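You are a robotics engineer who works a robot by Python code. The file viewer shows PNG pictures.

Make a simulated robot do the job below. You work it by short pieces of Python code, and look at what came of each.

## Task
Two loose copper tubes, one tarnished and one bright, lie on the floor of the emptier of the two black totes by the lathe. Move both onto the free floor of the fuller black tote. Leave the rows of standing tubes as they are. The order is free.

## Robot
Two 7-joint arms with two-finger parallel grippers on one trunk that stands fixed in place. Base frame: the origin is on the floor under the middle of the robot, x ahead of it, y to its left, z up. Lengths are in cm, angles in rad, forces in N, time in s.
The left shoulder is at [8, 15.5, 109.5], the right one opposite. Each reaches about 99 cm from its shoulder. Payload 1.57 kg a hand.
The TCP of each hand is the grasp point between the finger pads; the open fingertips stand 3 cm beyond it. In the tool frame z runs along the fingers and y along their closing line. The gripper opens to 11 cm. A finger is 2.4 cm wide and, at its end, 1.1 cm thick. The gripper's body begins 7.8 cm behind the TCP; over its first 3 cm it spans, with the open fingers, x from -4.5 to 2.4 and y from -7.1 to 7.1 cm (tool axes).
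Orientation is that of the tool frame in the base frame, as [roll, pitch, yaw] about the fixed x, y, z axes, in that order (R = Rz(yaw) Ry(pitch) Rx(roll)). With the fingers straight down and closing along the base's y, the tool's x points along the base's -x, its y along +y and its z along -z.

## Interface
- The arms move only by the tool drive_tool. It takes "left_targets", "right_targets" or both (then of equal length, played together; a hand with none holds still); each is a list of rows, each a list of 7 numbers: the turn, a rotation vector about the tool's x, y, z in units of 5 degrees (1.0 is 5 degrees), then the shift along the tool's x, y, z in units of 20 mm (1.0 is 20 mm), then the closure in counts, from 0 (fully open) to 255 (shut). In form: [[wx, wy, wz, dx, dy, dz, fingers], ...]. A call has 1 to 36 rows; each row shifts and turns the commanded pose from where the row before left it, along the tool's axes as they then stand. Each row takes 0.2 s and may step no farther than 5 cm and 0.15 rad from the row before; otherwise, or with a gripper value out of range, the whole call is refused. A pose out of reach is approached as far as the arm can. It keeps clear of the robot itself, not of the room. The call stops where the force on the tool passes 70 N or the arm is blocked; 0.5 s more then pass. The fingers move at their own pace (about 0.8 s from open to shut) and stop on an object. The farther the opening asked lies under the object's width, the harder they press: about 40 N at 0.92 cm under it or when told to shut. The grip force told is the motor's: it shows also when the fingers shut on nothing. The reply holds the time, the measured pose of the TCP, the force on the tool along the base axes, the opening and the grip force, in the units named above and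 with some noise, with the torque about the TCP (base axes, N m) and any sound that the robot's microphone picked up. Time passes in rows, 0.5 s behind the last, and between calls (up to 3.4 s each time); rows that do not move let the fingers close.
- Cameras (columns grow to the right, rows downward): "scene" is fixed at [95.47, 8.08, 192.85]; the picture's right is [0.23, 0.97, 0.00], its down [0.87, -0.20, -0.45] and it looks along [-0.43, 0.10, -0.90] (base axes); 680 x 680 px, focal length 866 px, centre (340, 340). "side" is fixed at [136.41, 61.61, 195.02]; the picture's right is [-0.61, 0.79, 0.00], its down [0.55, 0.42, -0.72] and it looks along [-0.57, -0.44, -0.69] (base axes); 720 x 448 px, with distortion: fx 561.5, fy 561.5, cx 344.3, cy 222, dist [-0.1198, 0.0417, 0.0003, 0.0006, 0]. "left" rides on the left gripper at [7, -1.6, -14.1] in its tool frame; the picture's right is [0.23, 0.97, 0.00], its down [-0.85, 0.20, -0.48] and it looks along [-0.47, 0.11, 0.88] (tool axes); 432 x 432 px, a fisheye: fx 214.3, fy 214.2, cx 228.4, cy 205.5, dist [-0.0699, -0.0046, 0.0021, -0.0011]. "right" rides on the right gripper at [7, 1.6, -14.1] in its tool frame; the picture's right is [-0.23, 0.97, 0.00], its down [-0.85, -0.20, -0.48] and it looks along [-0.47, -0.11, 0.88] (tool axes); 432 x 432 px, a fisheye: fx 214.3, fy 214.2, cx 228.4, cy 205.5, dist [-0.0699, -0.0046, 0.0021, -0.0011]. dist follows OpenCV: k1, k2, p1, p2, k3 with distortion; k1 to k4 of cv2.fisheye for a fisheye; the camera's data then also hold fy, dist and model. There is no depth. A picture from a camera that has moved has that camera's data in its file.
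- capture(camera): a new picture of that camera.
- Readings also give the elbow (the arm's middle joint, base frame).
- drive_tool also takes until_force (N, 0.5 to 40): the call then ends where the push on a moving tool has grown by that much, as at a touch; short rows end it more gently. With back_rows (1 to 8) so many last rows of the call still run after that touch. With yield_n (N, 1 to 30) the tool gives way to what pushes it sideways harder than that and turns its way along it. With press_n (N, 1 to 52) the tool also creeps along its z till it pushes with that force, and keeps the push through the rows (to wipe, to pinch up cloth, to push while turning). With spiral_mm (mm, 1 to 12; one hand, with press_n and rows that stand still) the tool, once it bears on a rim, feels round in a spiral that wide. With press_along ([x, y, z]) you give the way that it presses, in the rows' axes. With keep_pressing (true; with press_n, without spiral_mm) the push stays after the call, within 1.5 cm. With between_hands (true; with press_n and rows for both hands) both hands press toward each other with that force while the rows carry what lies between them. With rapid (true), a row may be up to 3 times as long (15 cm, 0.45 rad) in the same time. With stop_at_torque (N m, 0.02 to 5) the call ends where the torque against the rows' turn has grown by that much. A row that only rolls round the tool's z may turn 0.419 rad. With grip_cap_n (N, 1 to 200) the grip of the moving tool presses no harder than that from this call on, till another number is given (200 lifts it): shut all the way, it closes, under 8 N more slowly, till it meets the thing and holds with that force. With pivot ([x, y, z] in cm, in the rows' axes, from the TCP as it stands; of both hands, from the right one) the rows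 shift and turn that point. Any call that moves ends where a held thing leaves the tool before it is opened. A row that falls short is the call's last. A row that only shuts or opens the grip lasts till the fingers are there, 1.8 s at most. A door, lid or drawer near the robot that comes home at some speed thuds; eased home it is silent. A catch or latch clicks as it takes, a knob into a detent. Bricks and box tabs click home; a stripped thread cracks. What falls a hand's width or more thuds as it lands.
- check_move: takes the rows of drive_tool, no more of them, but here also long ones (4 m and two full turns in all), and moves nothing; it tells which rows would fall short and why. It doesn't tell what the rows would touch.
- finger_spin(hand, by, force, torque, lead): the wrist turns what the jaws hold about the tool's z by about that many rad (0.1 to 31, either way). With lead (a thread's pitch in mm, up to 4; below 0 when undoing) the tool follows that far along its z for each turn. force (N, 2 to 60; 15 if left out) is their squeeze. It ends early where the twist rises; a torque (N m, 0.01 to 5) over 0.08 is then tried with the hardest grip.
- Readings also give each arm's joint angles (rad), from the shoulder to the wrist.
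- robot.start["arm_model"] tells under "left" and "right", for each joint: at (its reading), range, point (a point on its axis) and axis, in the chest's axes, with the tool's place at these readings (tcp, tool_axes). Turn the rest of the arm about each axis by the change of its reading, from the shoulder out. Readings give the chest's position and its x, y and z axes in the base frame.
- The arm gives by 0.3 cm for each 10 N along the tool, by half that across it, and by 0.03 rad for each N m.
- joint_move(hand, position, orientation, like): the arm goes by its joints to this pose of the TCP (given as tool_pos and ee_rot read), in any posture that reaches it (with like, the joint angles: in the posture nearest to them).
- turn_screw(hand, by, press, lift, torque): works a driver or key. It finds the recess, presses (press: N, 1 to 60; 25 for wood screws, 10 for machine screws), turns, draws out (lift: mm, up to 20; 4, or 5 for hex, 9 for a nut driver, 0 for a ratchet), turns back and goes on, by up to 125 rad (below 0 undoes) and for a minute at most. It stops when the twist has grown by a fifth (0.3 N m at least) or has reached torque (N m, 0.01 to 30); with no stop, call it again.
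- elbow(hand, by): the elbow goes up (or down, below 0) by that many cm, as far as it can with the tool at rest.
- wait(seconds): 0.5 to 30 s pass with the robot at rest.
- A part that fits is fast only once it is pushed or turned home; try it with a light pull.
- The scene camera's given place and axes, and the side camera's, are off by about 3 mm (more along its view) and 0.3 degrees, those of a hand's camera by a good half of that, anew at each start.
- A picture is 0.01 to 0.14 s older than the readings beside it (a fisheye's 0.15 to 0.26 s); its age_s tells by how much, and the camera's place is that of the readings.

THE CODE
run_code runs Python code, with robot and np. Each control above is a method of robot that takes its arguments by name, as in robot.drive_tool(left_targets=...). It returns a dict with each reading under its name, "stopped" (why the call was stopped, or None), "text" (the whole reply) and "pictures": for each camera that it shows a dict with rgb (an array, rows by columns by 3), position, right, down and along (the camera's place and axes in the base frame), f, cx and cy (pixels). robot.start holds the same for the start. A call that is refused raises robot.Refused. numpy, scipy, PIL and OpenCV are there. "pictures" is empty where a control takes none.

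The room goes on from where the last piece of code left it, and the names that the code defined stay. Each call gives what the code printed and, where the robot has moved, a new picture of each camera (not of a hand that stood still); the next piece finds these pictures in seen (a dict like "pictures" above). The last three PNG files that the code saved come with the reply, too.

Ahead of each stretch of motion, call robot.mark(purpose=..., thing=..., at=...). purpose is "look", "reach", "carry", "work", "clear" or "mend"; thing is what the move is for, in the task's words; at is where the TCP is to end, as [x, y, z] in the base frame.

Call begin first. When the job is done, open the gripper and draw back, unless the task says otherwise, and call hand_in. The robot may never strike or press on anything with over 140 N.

Request:
begin()

```text
The code runs in /workdir/runs/start0.
time: 0.0
left_tool_pos: [55.21, 41.52, 117.49]
left_ee_rot: [-3.141, -0.001, 3.141]
left_contact_force: [0.3, 0.7, 0.2]
left_moment: [0.0, -0.02, -0.01]
left_width: 10.99
left_gripper_force: 0.0
left_joint angles: [0.372, 0.323, -0.058, 1.351, -0.129, 1.4, -0.408]
left_elbow: [23.07, 27.1, 143.86]
right_tool_pos: [50.57, -8.54, 115.81]
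right_ee_rot: [-3.139, -0.001, 3.141]
right_contact_force: [0.9, 0.1, -0.3]
right_moment: [-0.02, -0.03, 0.0]
right_width: 11.0
right_gripper_force: 0.0
right_joint angles: [-0.271, 0.157, 0.0, 1.782, -0.164, 1.246, 0.326]
right_elbow: [17.72, -18.74, 147.68]
chest position: [8.4, 0.0, 109.33]
chest axes: [[1.0, -0.0002, -0.0029], [0.0002, 1.0, -0.0006], [0.0029, 0.0006, 1.0]]
at 0 s; pictures: scene, right, left, side
```

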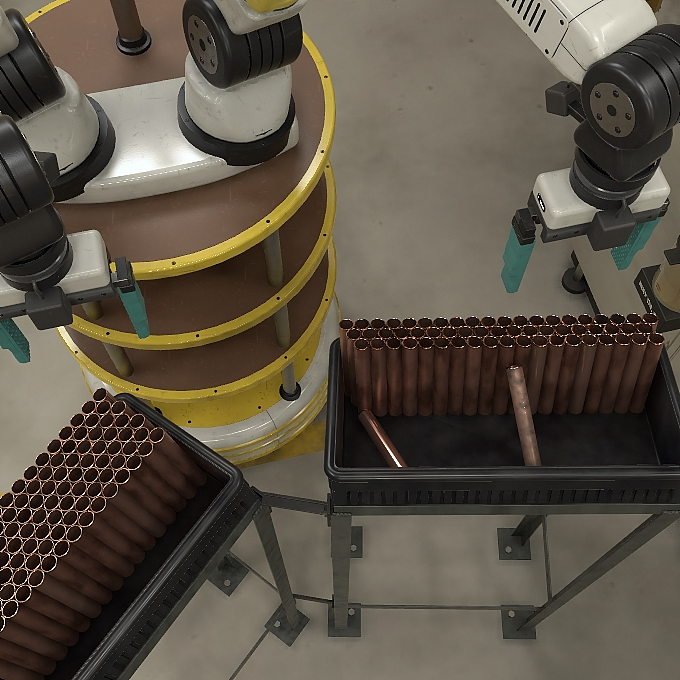

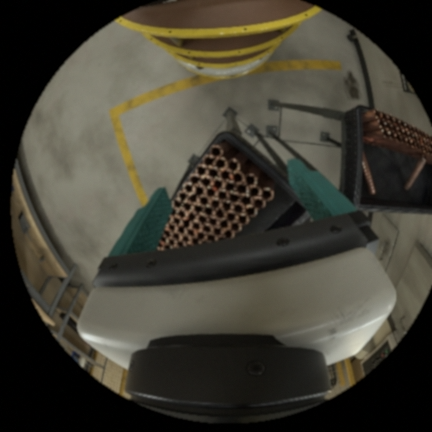

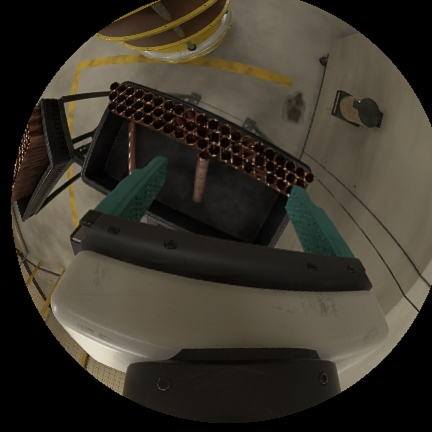

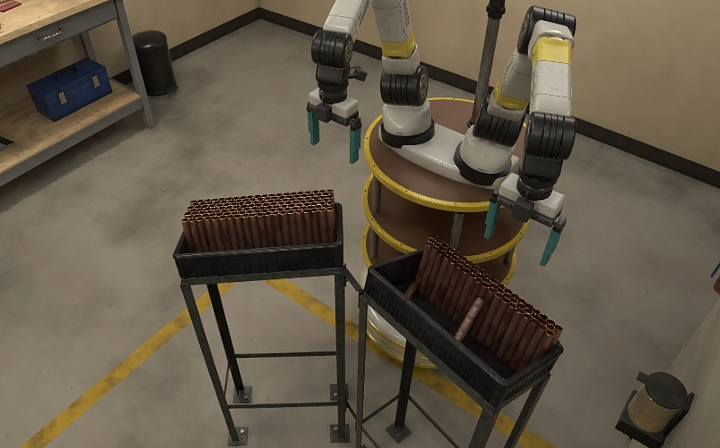

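```python
from PIL import Image
import cv2, os
print(robot.start.keys())
P=robot.start['pictures']
for k,v in P.items():
    print(k,{a:(b if a!='rgb' else b.shape) for a,b in v.items()})
print(robot.start['arm_model'])
def crop(pic,box,s,name,gamma=1.0,grid=True):
    im=pic['rgb'][box[1]:box[3],box[0]:box[2]]
    im=cv2.resize(im,None,fx=s,fy=s,interpolation=cv2.INTER_CUBIC)
    im=(255*(im/255.)**gamma).astype(np.uint8)
    if grid:
        st=20 if s>=3 else 50
        for x in range((box[0]//st+1)*st,box[2],st):
            X=int((x-box[0]+.5)*s); cv2.line(im,(X,0),(X,8),(0,255,255),1); cv2.putText(im,str(x),(X-12,20),0,0.4,(0,255,255),1)
        for y in range((box[1]//st+1)*st,box[3],st):
            Y=int((y-box[1]+.5)*s); cv2.line(im,(0,Y),(8,Y),(0,255,255),1); cv2.putText(im,str(y),(10,Y+4),0,0.4,(0,255,255),1)
    Image.fromarray(im).save(name)
    return im
crop(P['scene'],(310,290,680,540),3.5,'a.png',0.6)
crop(P['scene'],(0,370,300,680),3.5,'b.png',0.6)
crop(P['side'],(160,170,580,420),3.3,'c.png',0.6)
```

```text
dict_keys(['stopped', 'text', 'time', 'left_tool_pos', 'left_ee_rot', 'left_contact_force', 'left_moment', 'left_width', 'left_gripper_force', 'left_joint angles', 'left_elbow', 'right_tool_pos', 'right_ee_rot', 'right_contact_force', 'right_moment', 'right_width', 'right_gripper_force', 'right_joint angles', 'right_elbow', 'chest position', 'chest axes', 'pictures', 'arm_model'])
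scene {'position': array([ 95.47,   8.08, 192.85]), 'right': array([0.2279, 0.9737, 0.    ]), 'down': array([ 0.872 , -0.2041, -0.445 ]), 'along': array([-0.4333,  0.1014, -0.8955]), 'f': 866.4, 'cx': 340.0, 'cy': 340.0, 'age_s': 0.034, 'rgb': (680, 680, 3)}
right {'position': array([ 43.58,  -6.87, 129.89]), 'right': array([ 2.268e-01,  9.740e-01, -3.000e-04]), 'down': array([ 0.8559, -0.1991,  0.4772]), 'along': array([ 0.4648, -0.1085, -0.8788]), 'f': 214.3, 'cx': 228.4, 'cy': 205.5, 'fy': 214.2, 'dist': array([-0.0699, -0.0046,  0.0021, -0.0011]), 'model': 'fisheye', 'age_s': 0.21, 'rgb': (432, 432, 3)}
left {'position': array([ 48.2 ,  39.9 , 131.72]), 'right': array([-2.279e-01,  9.737e-01,  7.000e-04]), 'down': array([0.8558, 0.1999, 0.4771]), 'along': array([ 0.4644,  0.1093, -0.8788]), 'f': 214.3, 'cx': 228.4, 'cy': 205.5, 'fy': 214.2, 'dist': array([-0.0699, -0.0046,  0.0021, -0.0011]), 'model': 'fisheye', 'age_s': 0.205, 'rgb': (432, 432, 3)}
side {'position': array([136.41,  61.61, 195.02]), 'right': array([-0.6121,  0.7908,  0.    ]), 'down': array([ 0.5474,  0.4237, -0.7217]), 'along': array([-0.5707, -0.4417, -0.6922]), 'f': 561.5, 'cx': 344.3, 'cy': 222.0, 'fy': 561.5, 'dist': array([-0.1198,  0.0417,  0.0003,  0.0006,  0.    ]), 'model': 'radial', 'age_s': 0.032, 'rgb': (448, 720, 3)}
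{'left': {'at': [0.37106, 0.32341, -0.05777, 1.35176, -0.12846, 1.40028, -0.40788], 'range': [[-2.25147, 2.25147], [-1.46608, 2.05949], [-2.56563, 2.56563], [0.03491, 2.56563], [-2.86234, 2.86234], [-2.00713, 2.00713], [-3.00197, 3.00197]], 'point': [[-0.27, 13.05, -14.76], [-0.32, 15.43, 0.04], [3.14, 18.54, 10.85], [14.52, 27.11, 34.64], [24.98, 32.16, 36.57], [46.4, 41.41, 32.66], [46.43, 41.41, 25.66]], 'axis': [[-0.0028, 0.1587, 0.9873], [-0.3621, 0.9202, -0.1489], [-0.2936, -0.2642, -0.9187], [-0.4126, 0.9019, -0.1275], [-0.9055, -0.3909, 0.1652], [-0.3965, 0.918, -0.0013], [-0.0047, -0.0007, 1.0]], 'slides': [False, False, False, False, False, False, False], 'tcp': [46.51, 41.42, 8.36], 'tool_axes': [[-1.0, 0.0003, -0.0047], [0.0003, 1.0, 0.0007], [0.0047, 0.0007, -1.0]]}, 'right': {'at': [-0.27105, 0.15778, 0.00017, 1.7825, -0.16319, 1.24669, 0.32673], 'range': [[-2.25147, 2.25147], [-1.46608, 2.05949], [-2.56563, 2.56563], [0.03491, 2.56563], [-2.86234, 2.86234], [-2.00713, 2.00713], [-3.00197, 3.00197]], 'point': [[-0.27, -13.17, -14.78], [-0.32, -15.57, 0.02], [1.43, -16.94, 11.58], [9.18, -19.03, 38.12], [20.52, -15.85, 38.23], [41.79, -8.66, 30.81], [41.82, -8.65, 23.81]], 'axis': [[0.0028, 0.1599, -0.9871], [-0.2682, 0.9511, 0.1533], [0.1485, -0.1165, 0.982], [-0.2683, 0.9511, 0.1533], [0.8993, 0.3043, -0.314], [-0.3208, 0.9471, -0.0009], [0.0047, 0.0006, -1.0]], 'slides': [False, False, False, False, False, False, False], 'tcp': [41.9, -8.64, 6.51], 'tool_axes': [[-1.0, 0.0002, -0.0047], [0.0002, 1.0, 0.0006], [0.0047, 0.0006, -1.0]]}}
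at 0 s; pictures: a.png, b.png, c.png
```

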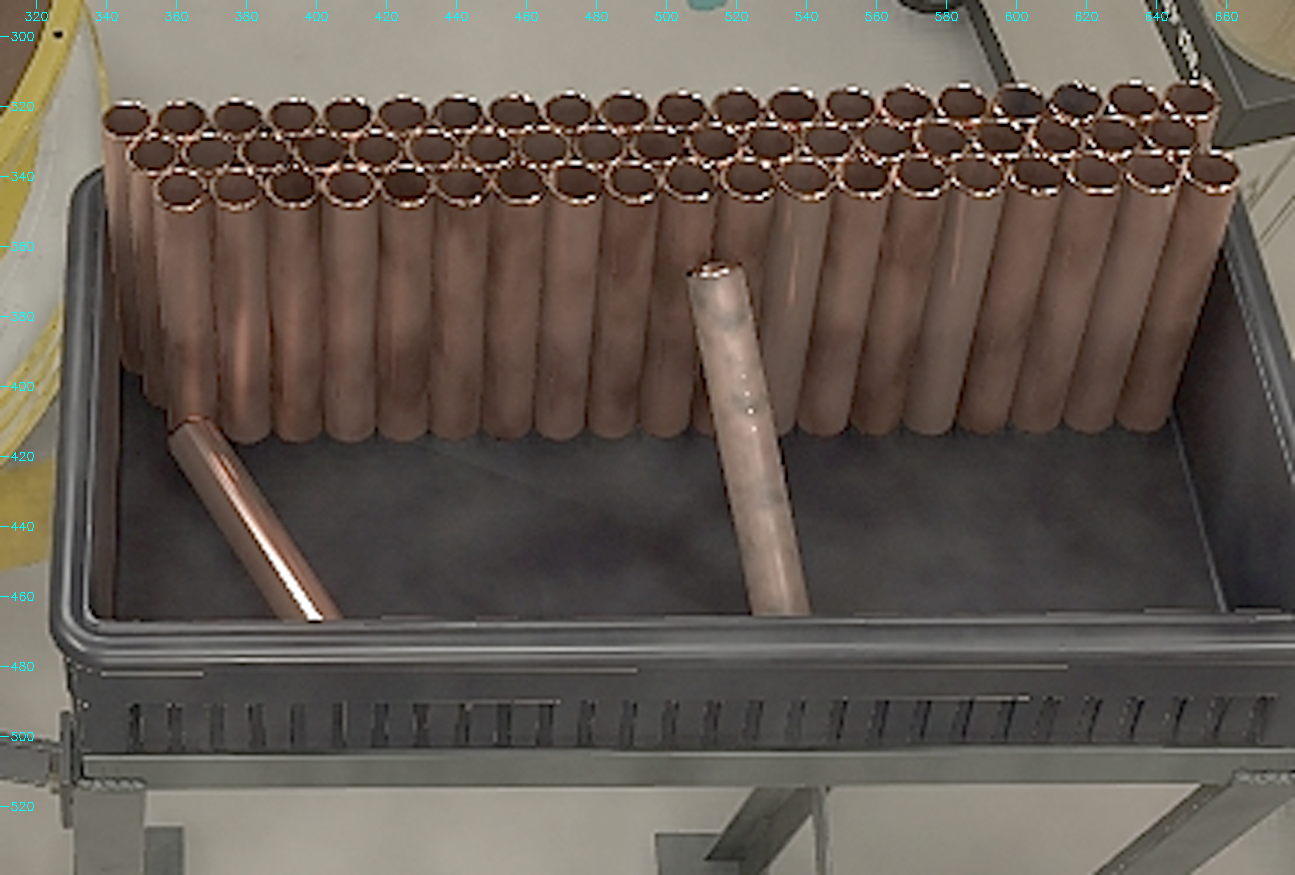

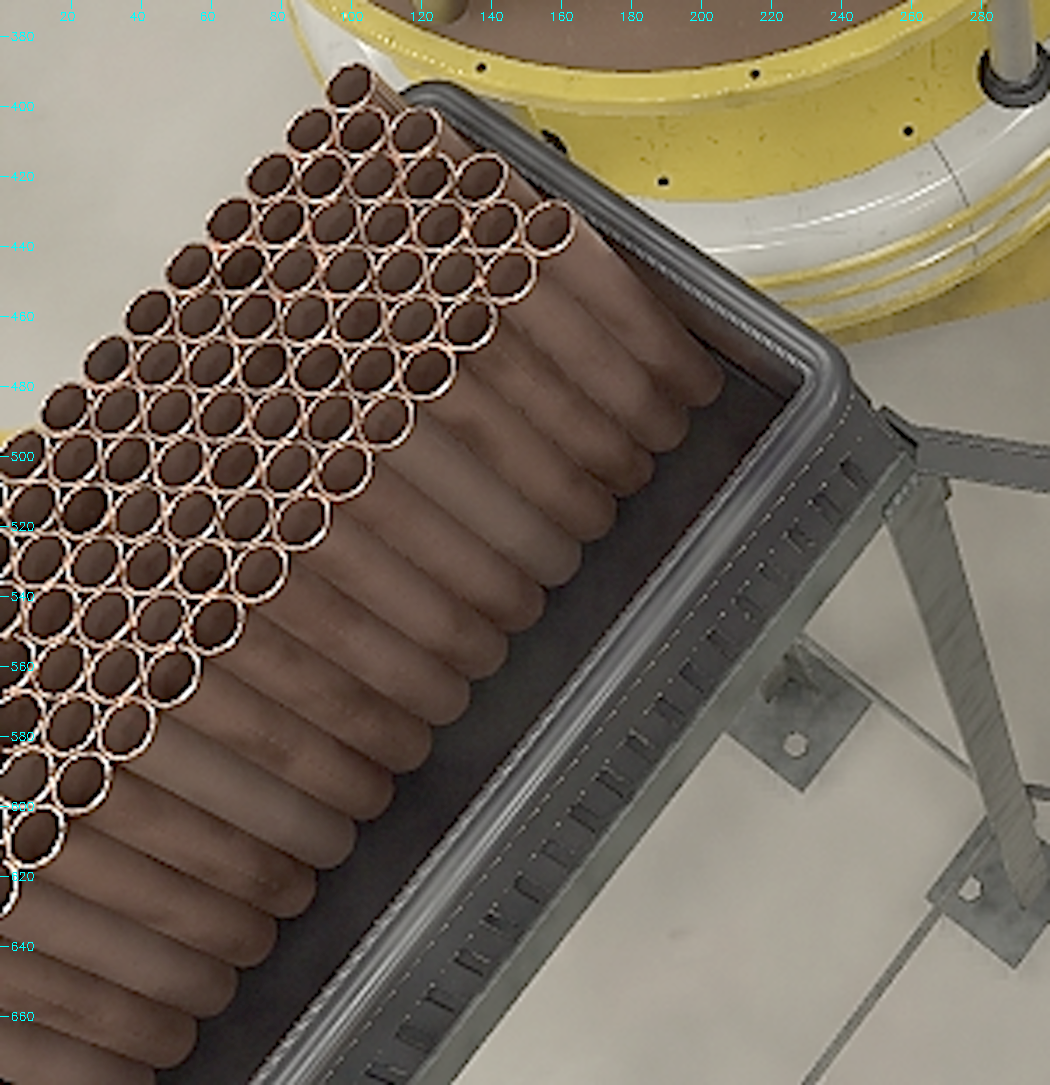

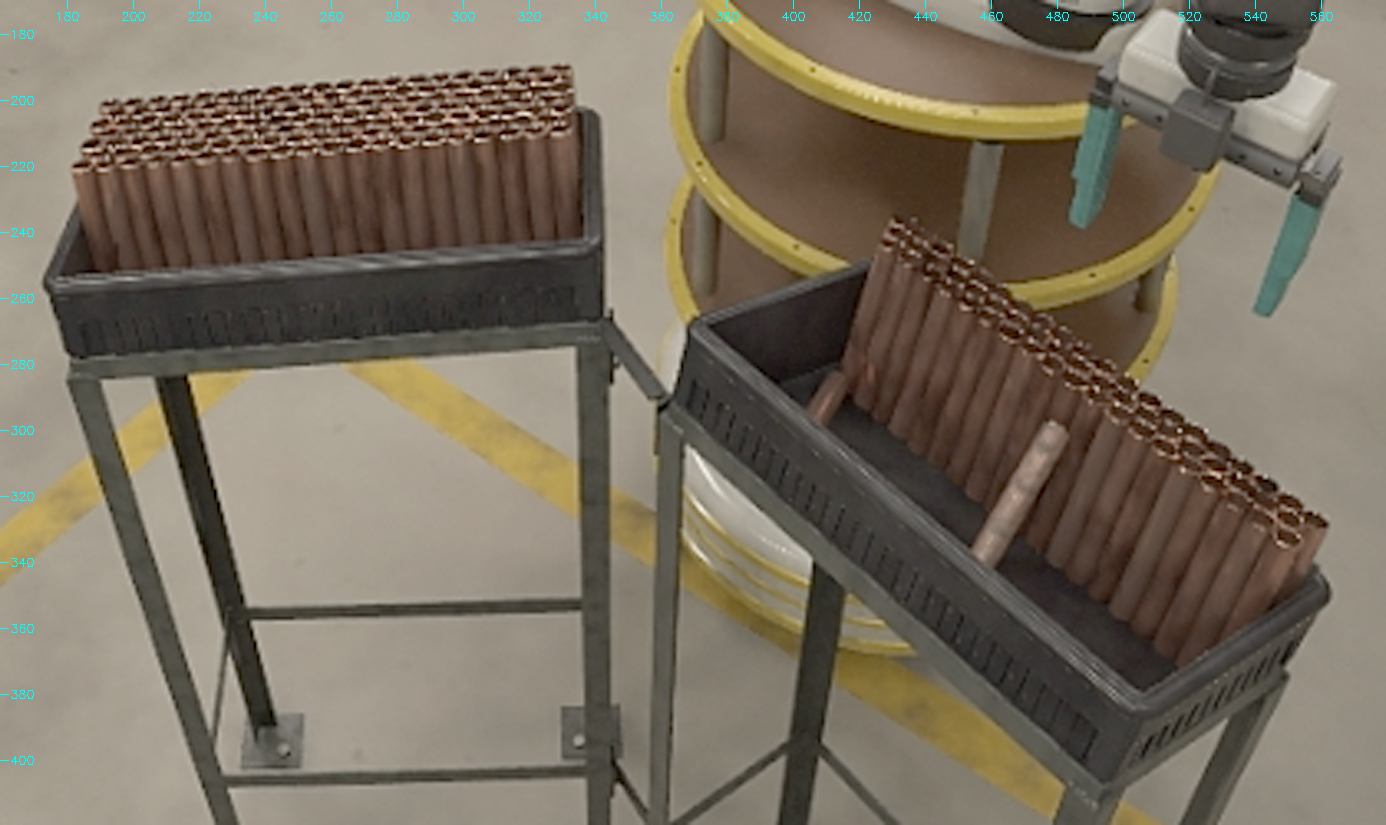

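```python
crop(P['left'],(60,60,330,260),5,'a.png',0.6)
crop(P['right'],(330,90,432,230),8,'b.png',0.6)
crop(P['right'],(140,110,340,270),6,'c.png',0.6)
```

```text
at 0 s; pictures: a.png, b.png, c.png
```

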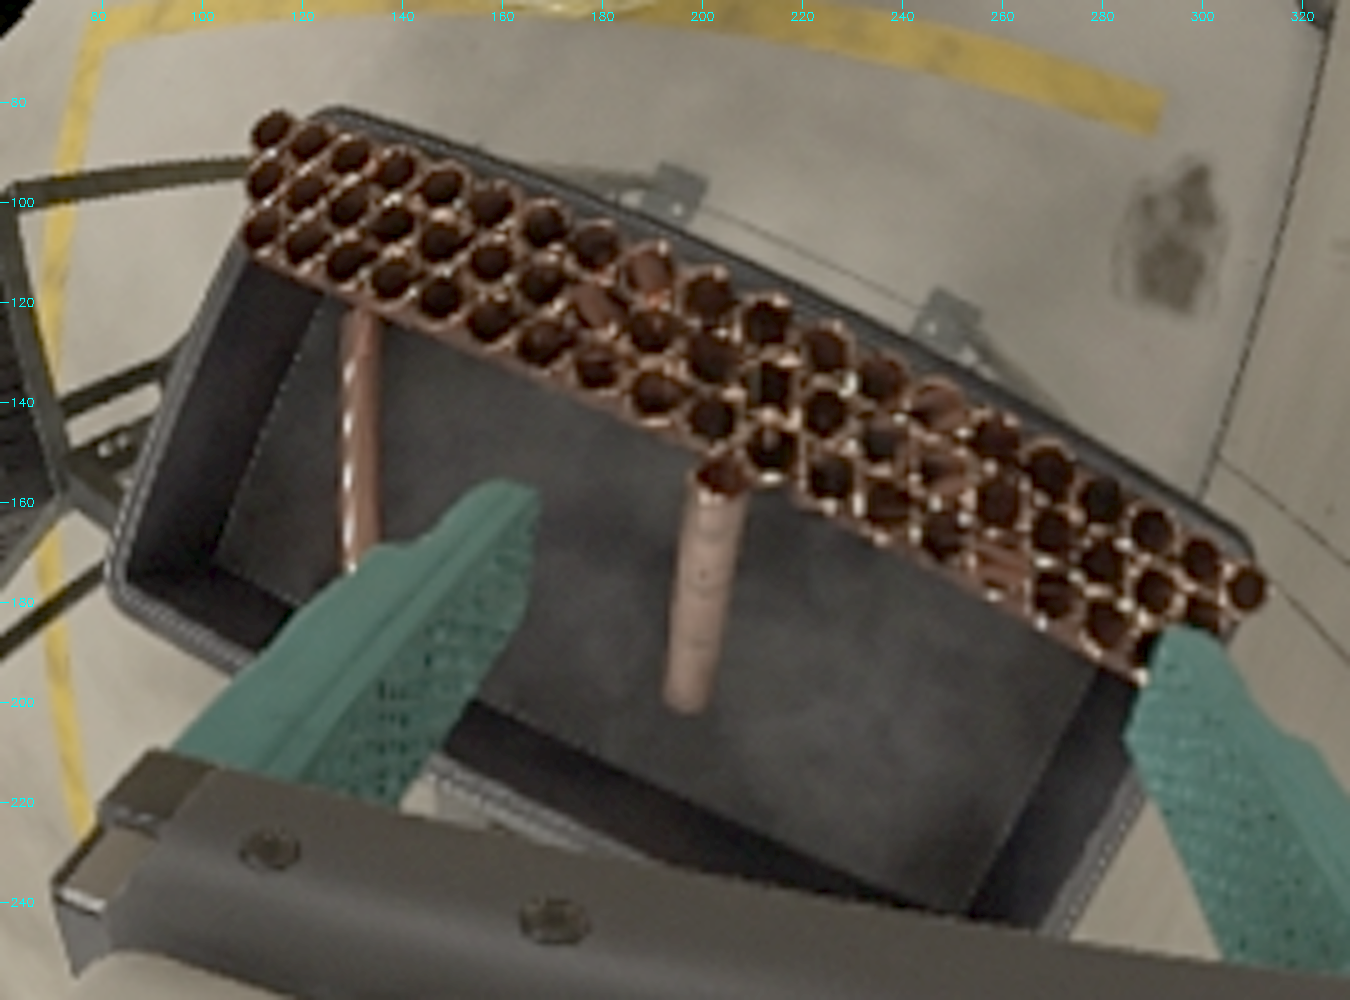

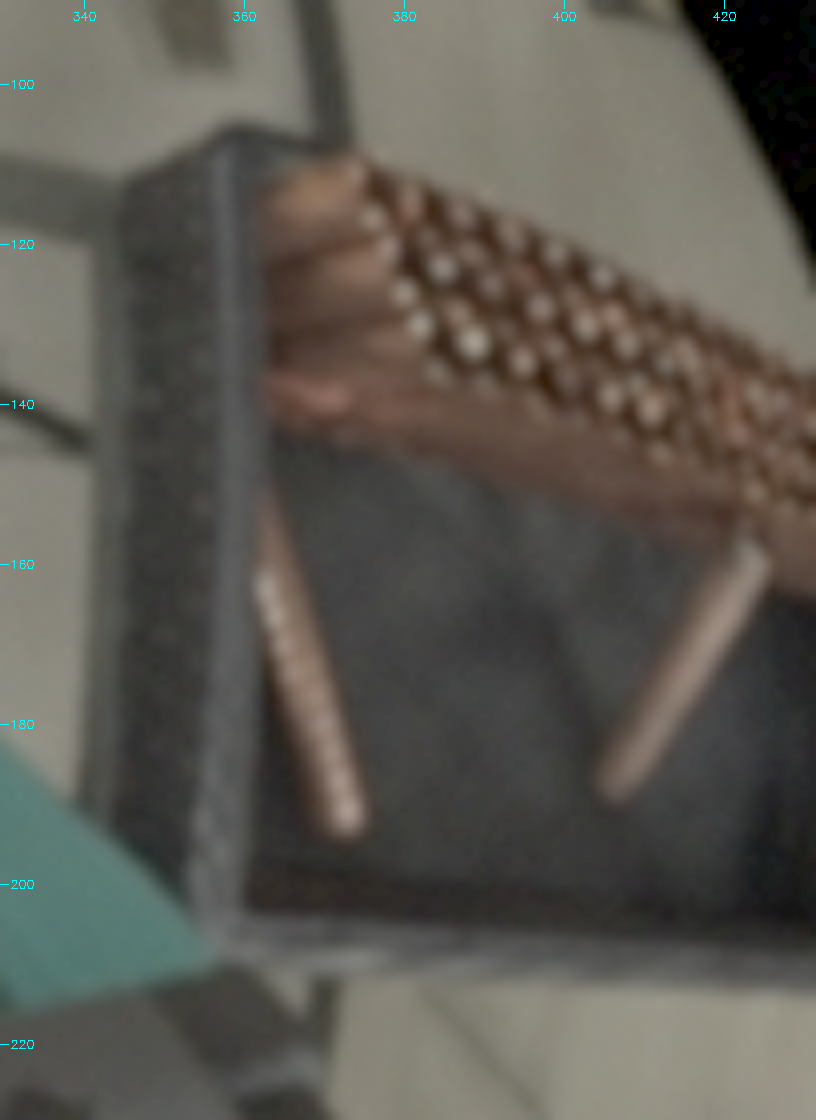

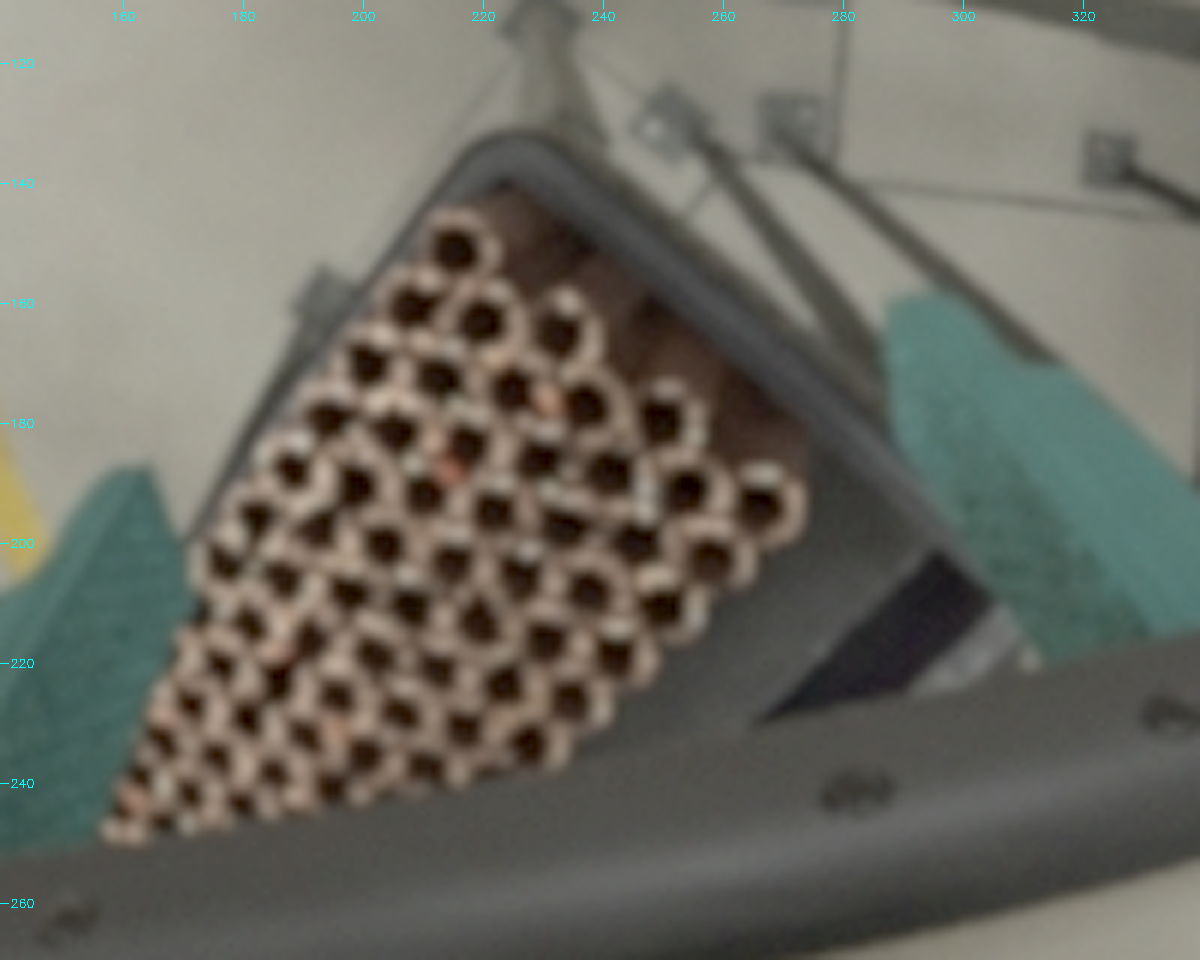

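```python
from scipy.spatial.transform import Rotation as Rot
from scipy.optimize import least_squares
np.set_printoptions(precision=2,suppress=True,linewidth=150)
def camR(p):
    R=np.array([p['right'],p['down'],p['along']]); 
    U,S,Vt=np.linalg.svd(R); return U@Vt
def KK(p): return np.array([[p['f'],0,p['cx']],[0,p.get('fy',p['f']),p['cy']],[0,0,1.]])
def ray(p,uv):
    uv=np.array(uv,float).reshape(1,1,2); m=p.get('model')
    if m=='fisheye':
        x=(uv[0,0,0]-p['cx'])/p['f']; y=(uv[0,0,1]-p['cy'])/p['fy']; rd=np.hypot(x,y); k=p['dist']; th=rd
        for i in range(30):
            f=th*(1+k[0]*th**2+k[1]*th**4+k[2]*th**6+k[3]*th**8)-rd
            th-=f/(1+3*k[0]*th**2+5*k[1]*th**4+7*k[2]*th**6+9*k[3]*th**8)
        d=np.array([x/rd*np.sin(th),y/rd*np.sin(th),np.cos(th)])
    else:
        q=cv2.undistortPoints(uv,KK(p),p['dist'] if m else None)[0,0]; d=np.array([q[0],q[1],1.])
    d=camR(p).T@d
    return np.array(p['position'],float),d/np.linalg.norm(d)
def proj(p,X):
    X=np.atleast_2d(np.array(X,float)); c=(X-p['position'])@camR(p).T; m=p.get('model')
    if m=='fisheye':
        r=np.hypot(c[:,0],c[:,1]); th=np.arctan2(r,c[:,2]); k=p['dist']
        rd=th*(1+k[0]*th**2+k[1]*th**4+k[2]*th**6+k[3]*th**8)
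        return np.c_[p['cx']+p['f']*rd*c[:,0]/r,p['cy']+p['fy']*rd*c[:,1]/r]
    return cv2.projectPoints(c,np.zeros(3),np.zeros(3),KK(p),p['dist'] if m else np.zeros(5))[0][:,0]
def tri(*obs):
    A=np.zeros((3,3));b=np.zeros(3)
    for p,uv in obs:
        o,d=ray(p,uv); M=np.eye(3)-np.outer(d,d); A+=M;b+=M@o
    X=np.linalg.solve(A,b)
    return X,[ (proj(p,X)[0]-uv).round(1).tolist() for p,uv in obs]
def onz(p,uv,z):
    o,d=ray(p,uv); return o+d*(z-o[2])/d[2]
S,D,L,Rr=P['scene'],P['side'],P['left'],P['right']
def cs(x,y): return (310+x/3.5-.5,290+y/3.5-.5)
def cs2(x,y): return (x/3.5-.5,370+y/3.5-.5)
def cd(x,y): return (160+x/3.3-.5,170+y/3.3-.5)
def cl(x,y): return (60+x/5-.5,60+y/5-.5)
def cr(x,y): return (330+x/8-.5,90+y/8-.5)
def cr2(x,y): return (140+x/6-.5,110+y/6-.5)
print('A back row first',tri((S,cs(127,118)),(L,cl(272,130)),(D,cd(897,224))))
print('A back row last',tri((S,cs(1190,99)),(L,cl(1246,590)),(D,cd(1315,520))))
print('A front row first',tri((S,cs(180,190)),(L,cl(260,232))))
print('A front row last',tri((S,cs(1211,173)),(D,cd(1287,540))))
print('tarn top',tri((S,cs(715,270)),(L,cl(722,475)),(D,cd(1057,427)),(Rr,cr(752,545))))
print('tarn bottom',tri((L,cl(685,702)),(Rr,cr(612,790))))
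print('bright near',tri((S,cs(188,425)),(D,cd(840,377))))
print('A rim corner',tri((S,cs(75,640)),(L,cl(115,590)),(D,cd(698,325)),(Rr,cr(215,935))))
print('B back first',tri((S,cs2(350,86)),(Rr,cr2(455,248)),(D,cd(563,70))))
print('B front first',tri((S,cs2(549,227)),(Rr,cr2(762,503)),(D,cd(563,132))))
print('B rim corner',tri((S,cs2(830,365)),(D,cd(594,243))))
print('B rim back corner',tri((S,cs2(435,95)),(D,cd(590,113)),(Rr,cr2(515,150))))
```

```text
A back row first (array([47.68, 19.83, 98.25]), [[-1.3, 0.7], [0.8, 0.6], [0.5, -0.7]])
A back row last (array([ 56.48,  55.44, 100.71]), [[0.1, 0.1], [0.4, -0.1], [-0.4, -0.0]])
A front row first (array([51.35, 20.88, 99.71]), [[-0.8, -0.8], [0.4, 0.6]])
A front row last (array([ 59.54,  54.72, 101.4 ]), [[0.1, -0.3], [-0.1, 0.1]])
tarn top (array([57.91, 38.15, 98.09]), [[-1.5, 0.6], [0.2, 1.3], [-1.2, 0.7], [0.9, -1.5]])
tarn bottom (array([69.72, 37.99, 91.52]), [[-0.1, 0.2], [-0.0, -0.2]])
bright near (array([55.46, 20.58, 88.34]), [[0.4, -0.9], [-0.5, 0.2]])
A rim corner (array([65.81, 13.95, 98.88]), [[-0.2, -1.4], [0.6, -0.7], [-2.5, 0.3], [1.7, -0.5]])
B back first (array([ 50.38, -10.25,  98.98]), [[1.0, -1.3], [1.2, -1.3], [-1.7, -0.1]])
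B front first (array([ 57.85,  -4.16, 101.18]), [[0.9, -0.8], [1.2, -1.4], [-1.7, -0.2]])
B rim corner (array([63.55,  3.63, 98.67]), [[0.4, -1.0], [-0.5, 0.2]])
B rim back corner (array([49.09, -8.46, 94.32]), [[-0.4, -1.6], [-1.3, 0.3], [1.4, -0.8]])
at 0 s; pictures: none, as the robot has not moved
```

```python
def avg(cam,n=6):
    ims=[]
    for i in range(n):
        r=robot.capture(camera=cam); p=r['pictures'][cam]; ims.append(p['rgb'].astype(float))
    p=dict(p); p['rgb']=np.mean(ims,0).round().astype(np.uint8); p['t']=r.get('time'); return p
S,D,L,Rr=[avg(c) for c in ('scene','side','left','right')]
for p in (S,D,L,Rr): print(p['position'],p['along'].round(4).tolist(),p['t'])
crop(S,(315,305,455,505),6,'a.png',0.55)
crop(S,(490,300,680,500),6,'b.png',0.55)
crop(D,(355,225,575,415),6,'c.png',0.55)
```

```text
[ 95.47   8.08 192.85] [-0.4333, 0.1014, -0.8955] None
[136.41  61.61 195.02] [-0.5707, -0.4417, -0.6922] None
[ 48.2   39.9  131.72] [0.4644, 0.1093, -0.8788] None
[ 43.58  -6.87 129.89] [0.4648, -0.1085, -0.8788] None
at 0 s; pictures: a.png, b.png, c.png
```

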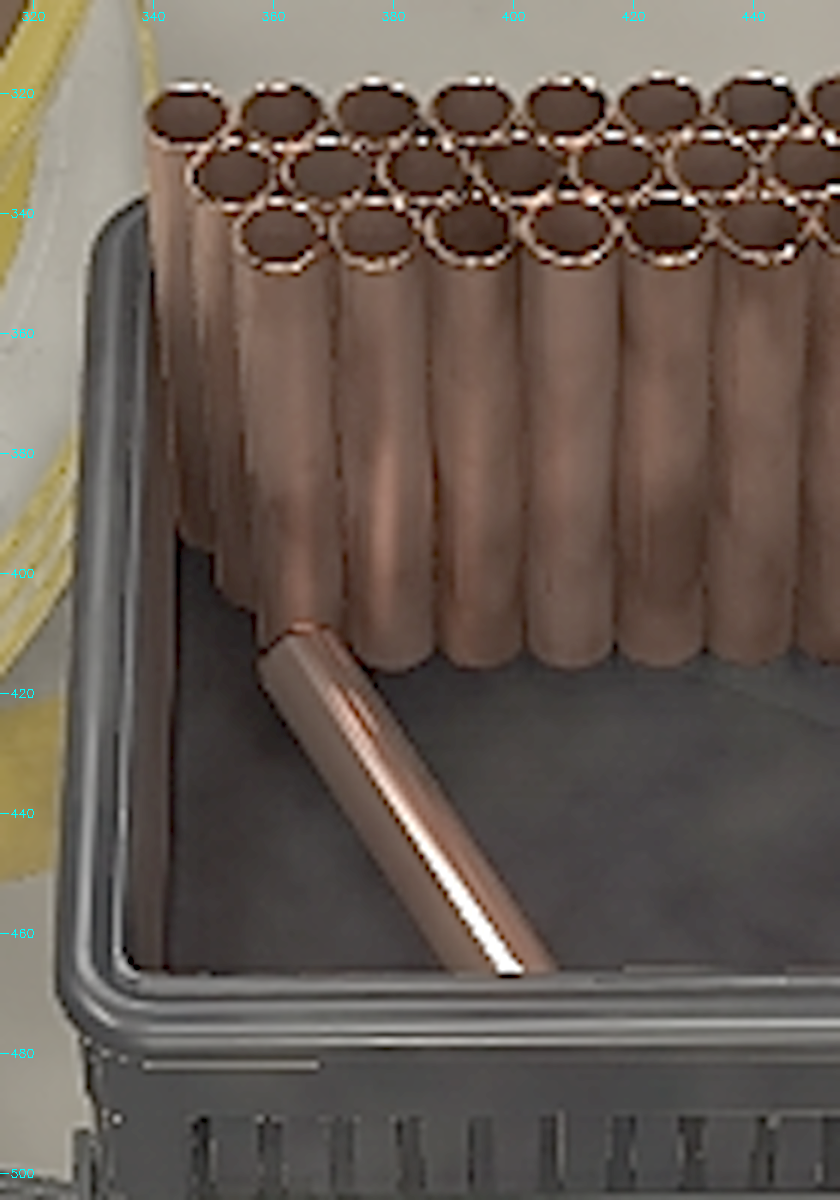

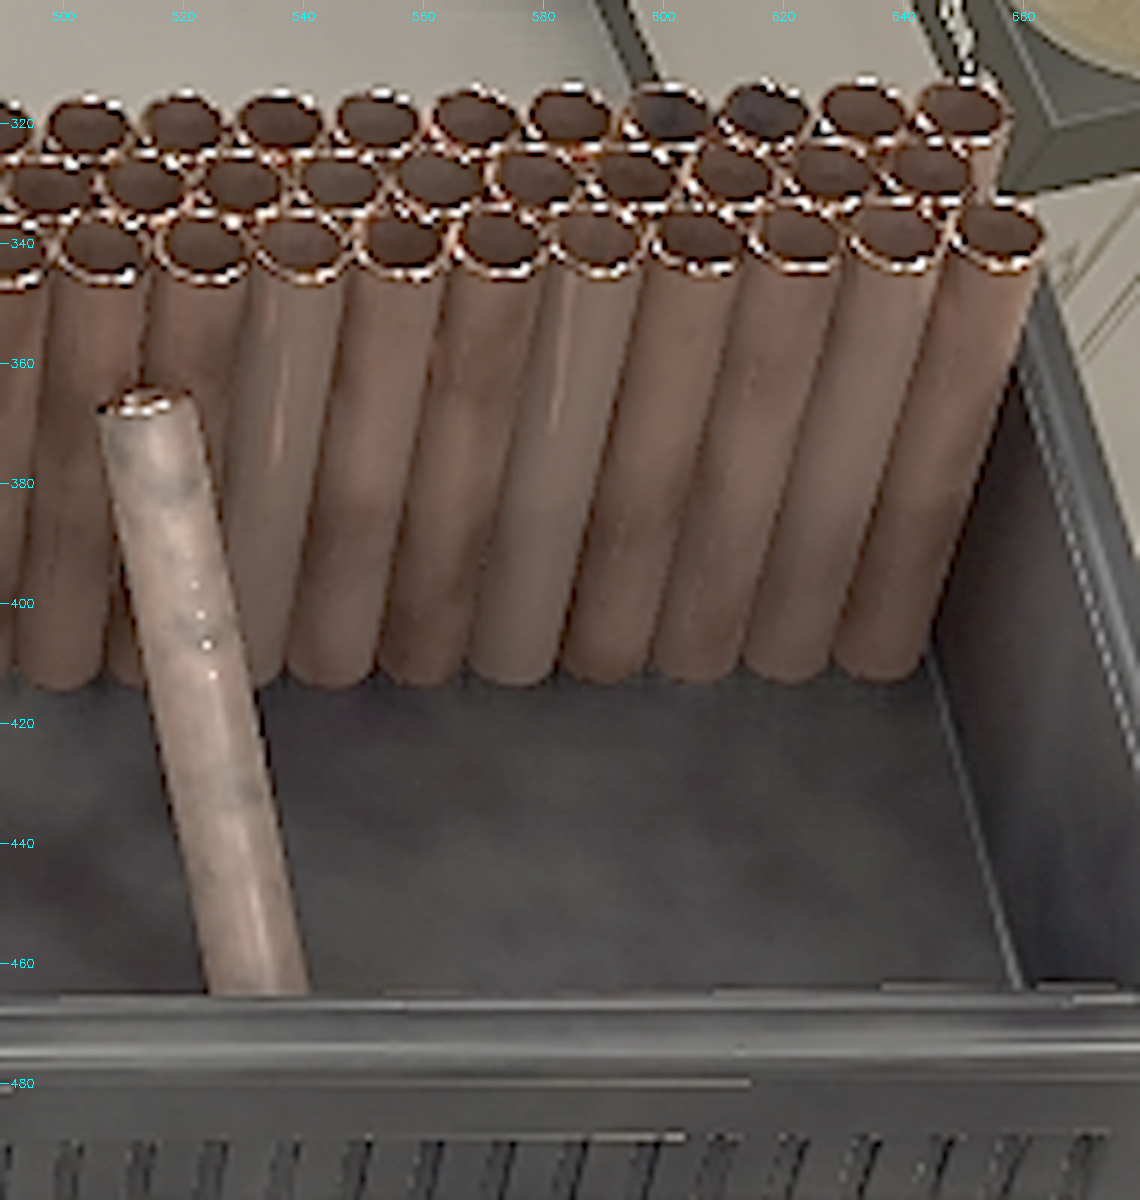

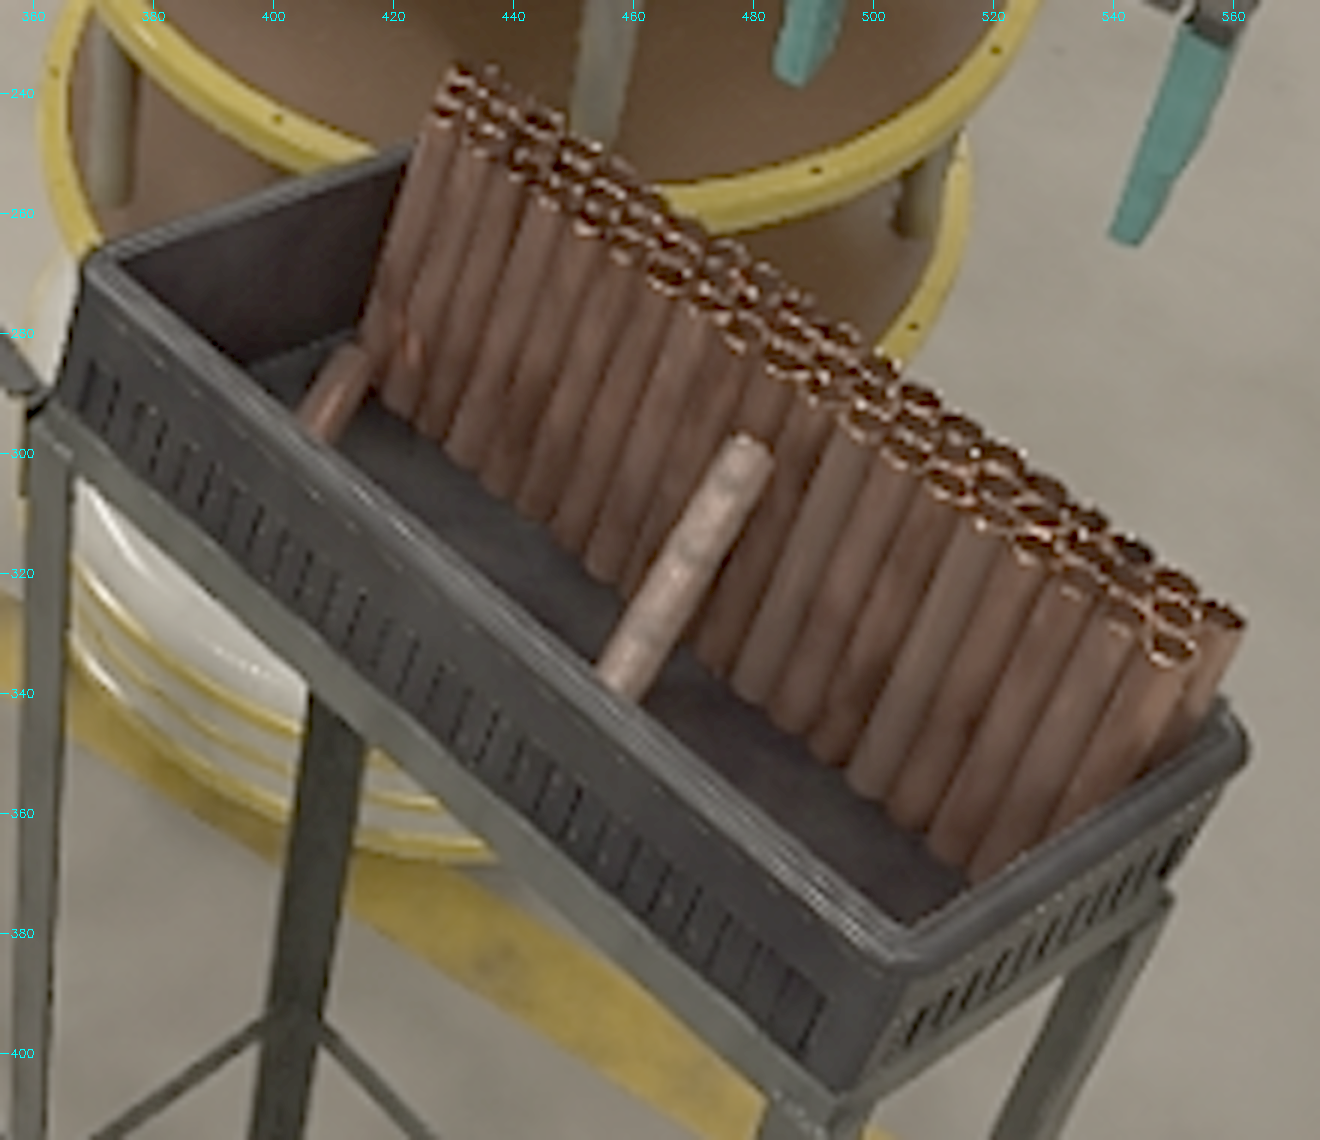

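```python
crop(D,(165,180,355,295),7,'a.png',0.55)
crop(S,(0,380,260,680),4,'b.png',0.55)
crop(L,(0,80,110,230),8,'c.png',0.55)
```

```text
at 0 s; pictures: a.png, b.png, c.png
```

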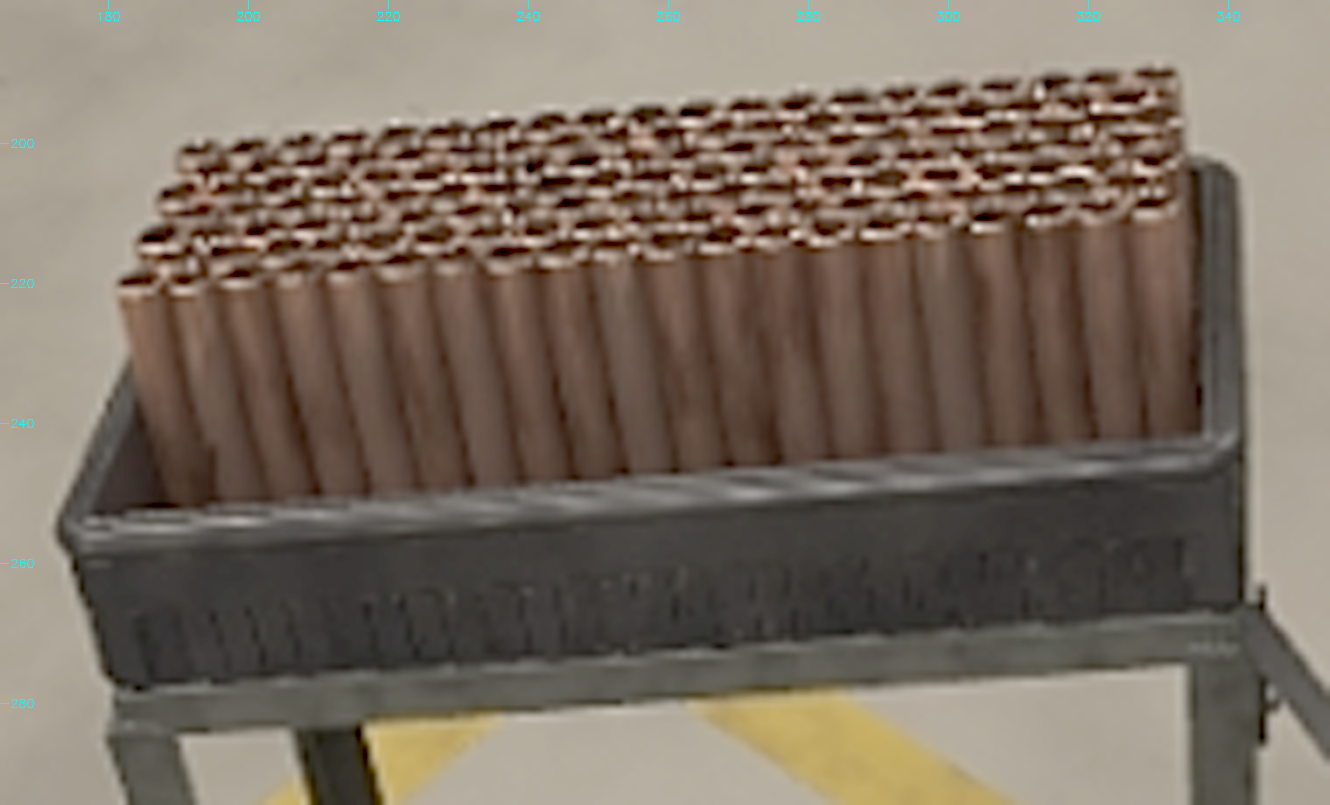

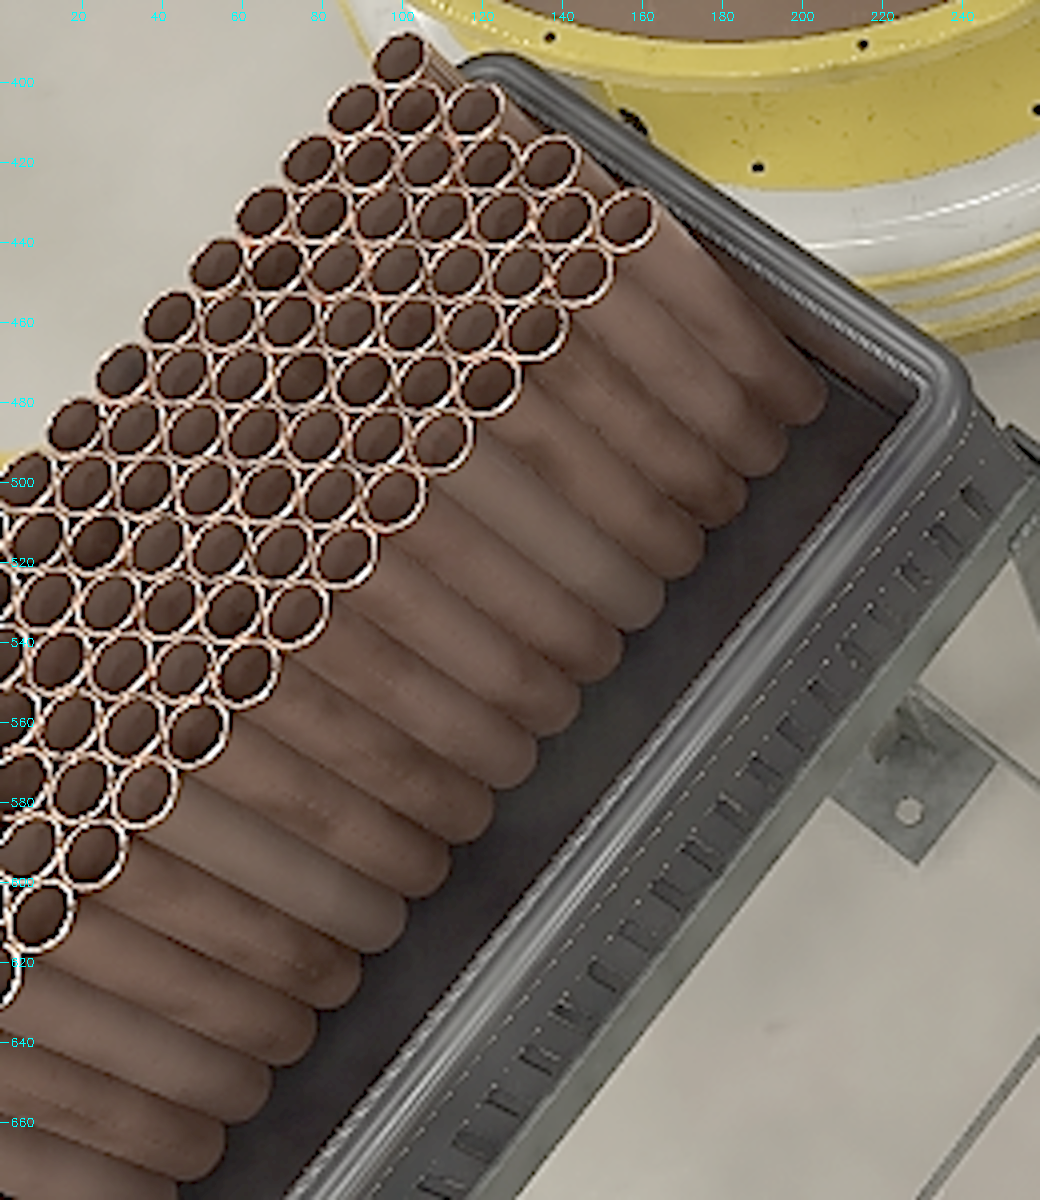

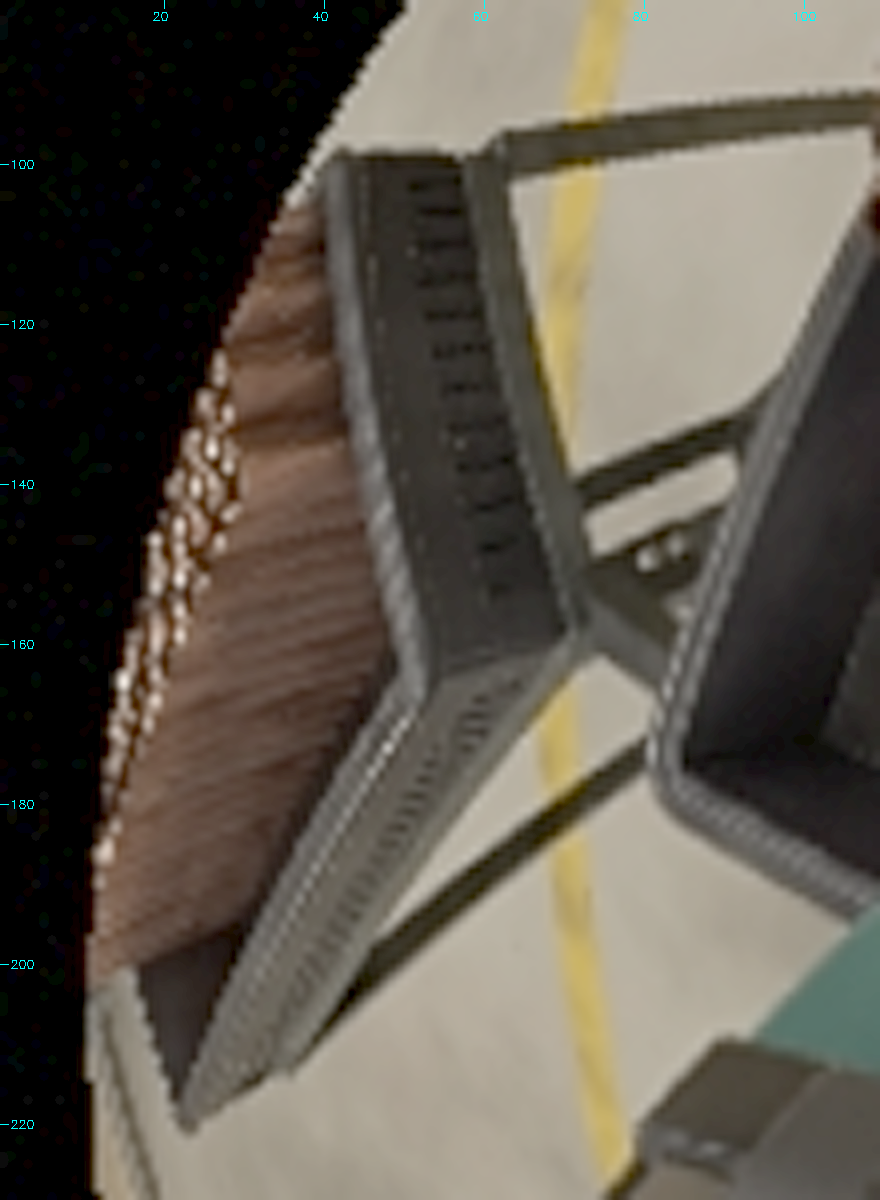

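```python
crop(S,(480,20,680,310),4,'a.png',0.7)
crop(S,(0,110,170,380),4,'b.png',0.7)
crop(D,(290,0,590,280),4,'c.png',0.7)
```

```text
at 0 s; pictures: a.png, b.png, c.png
```

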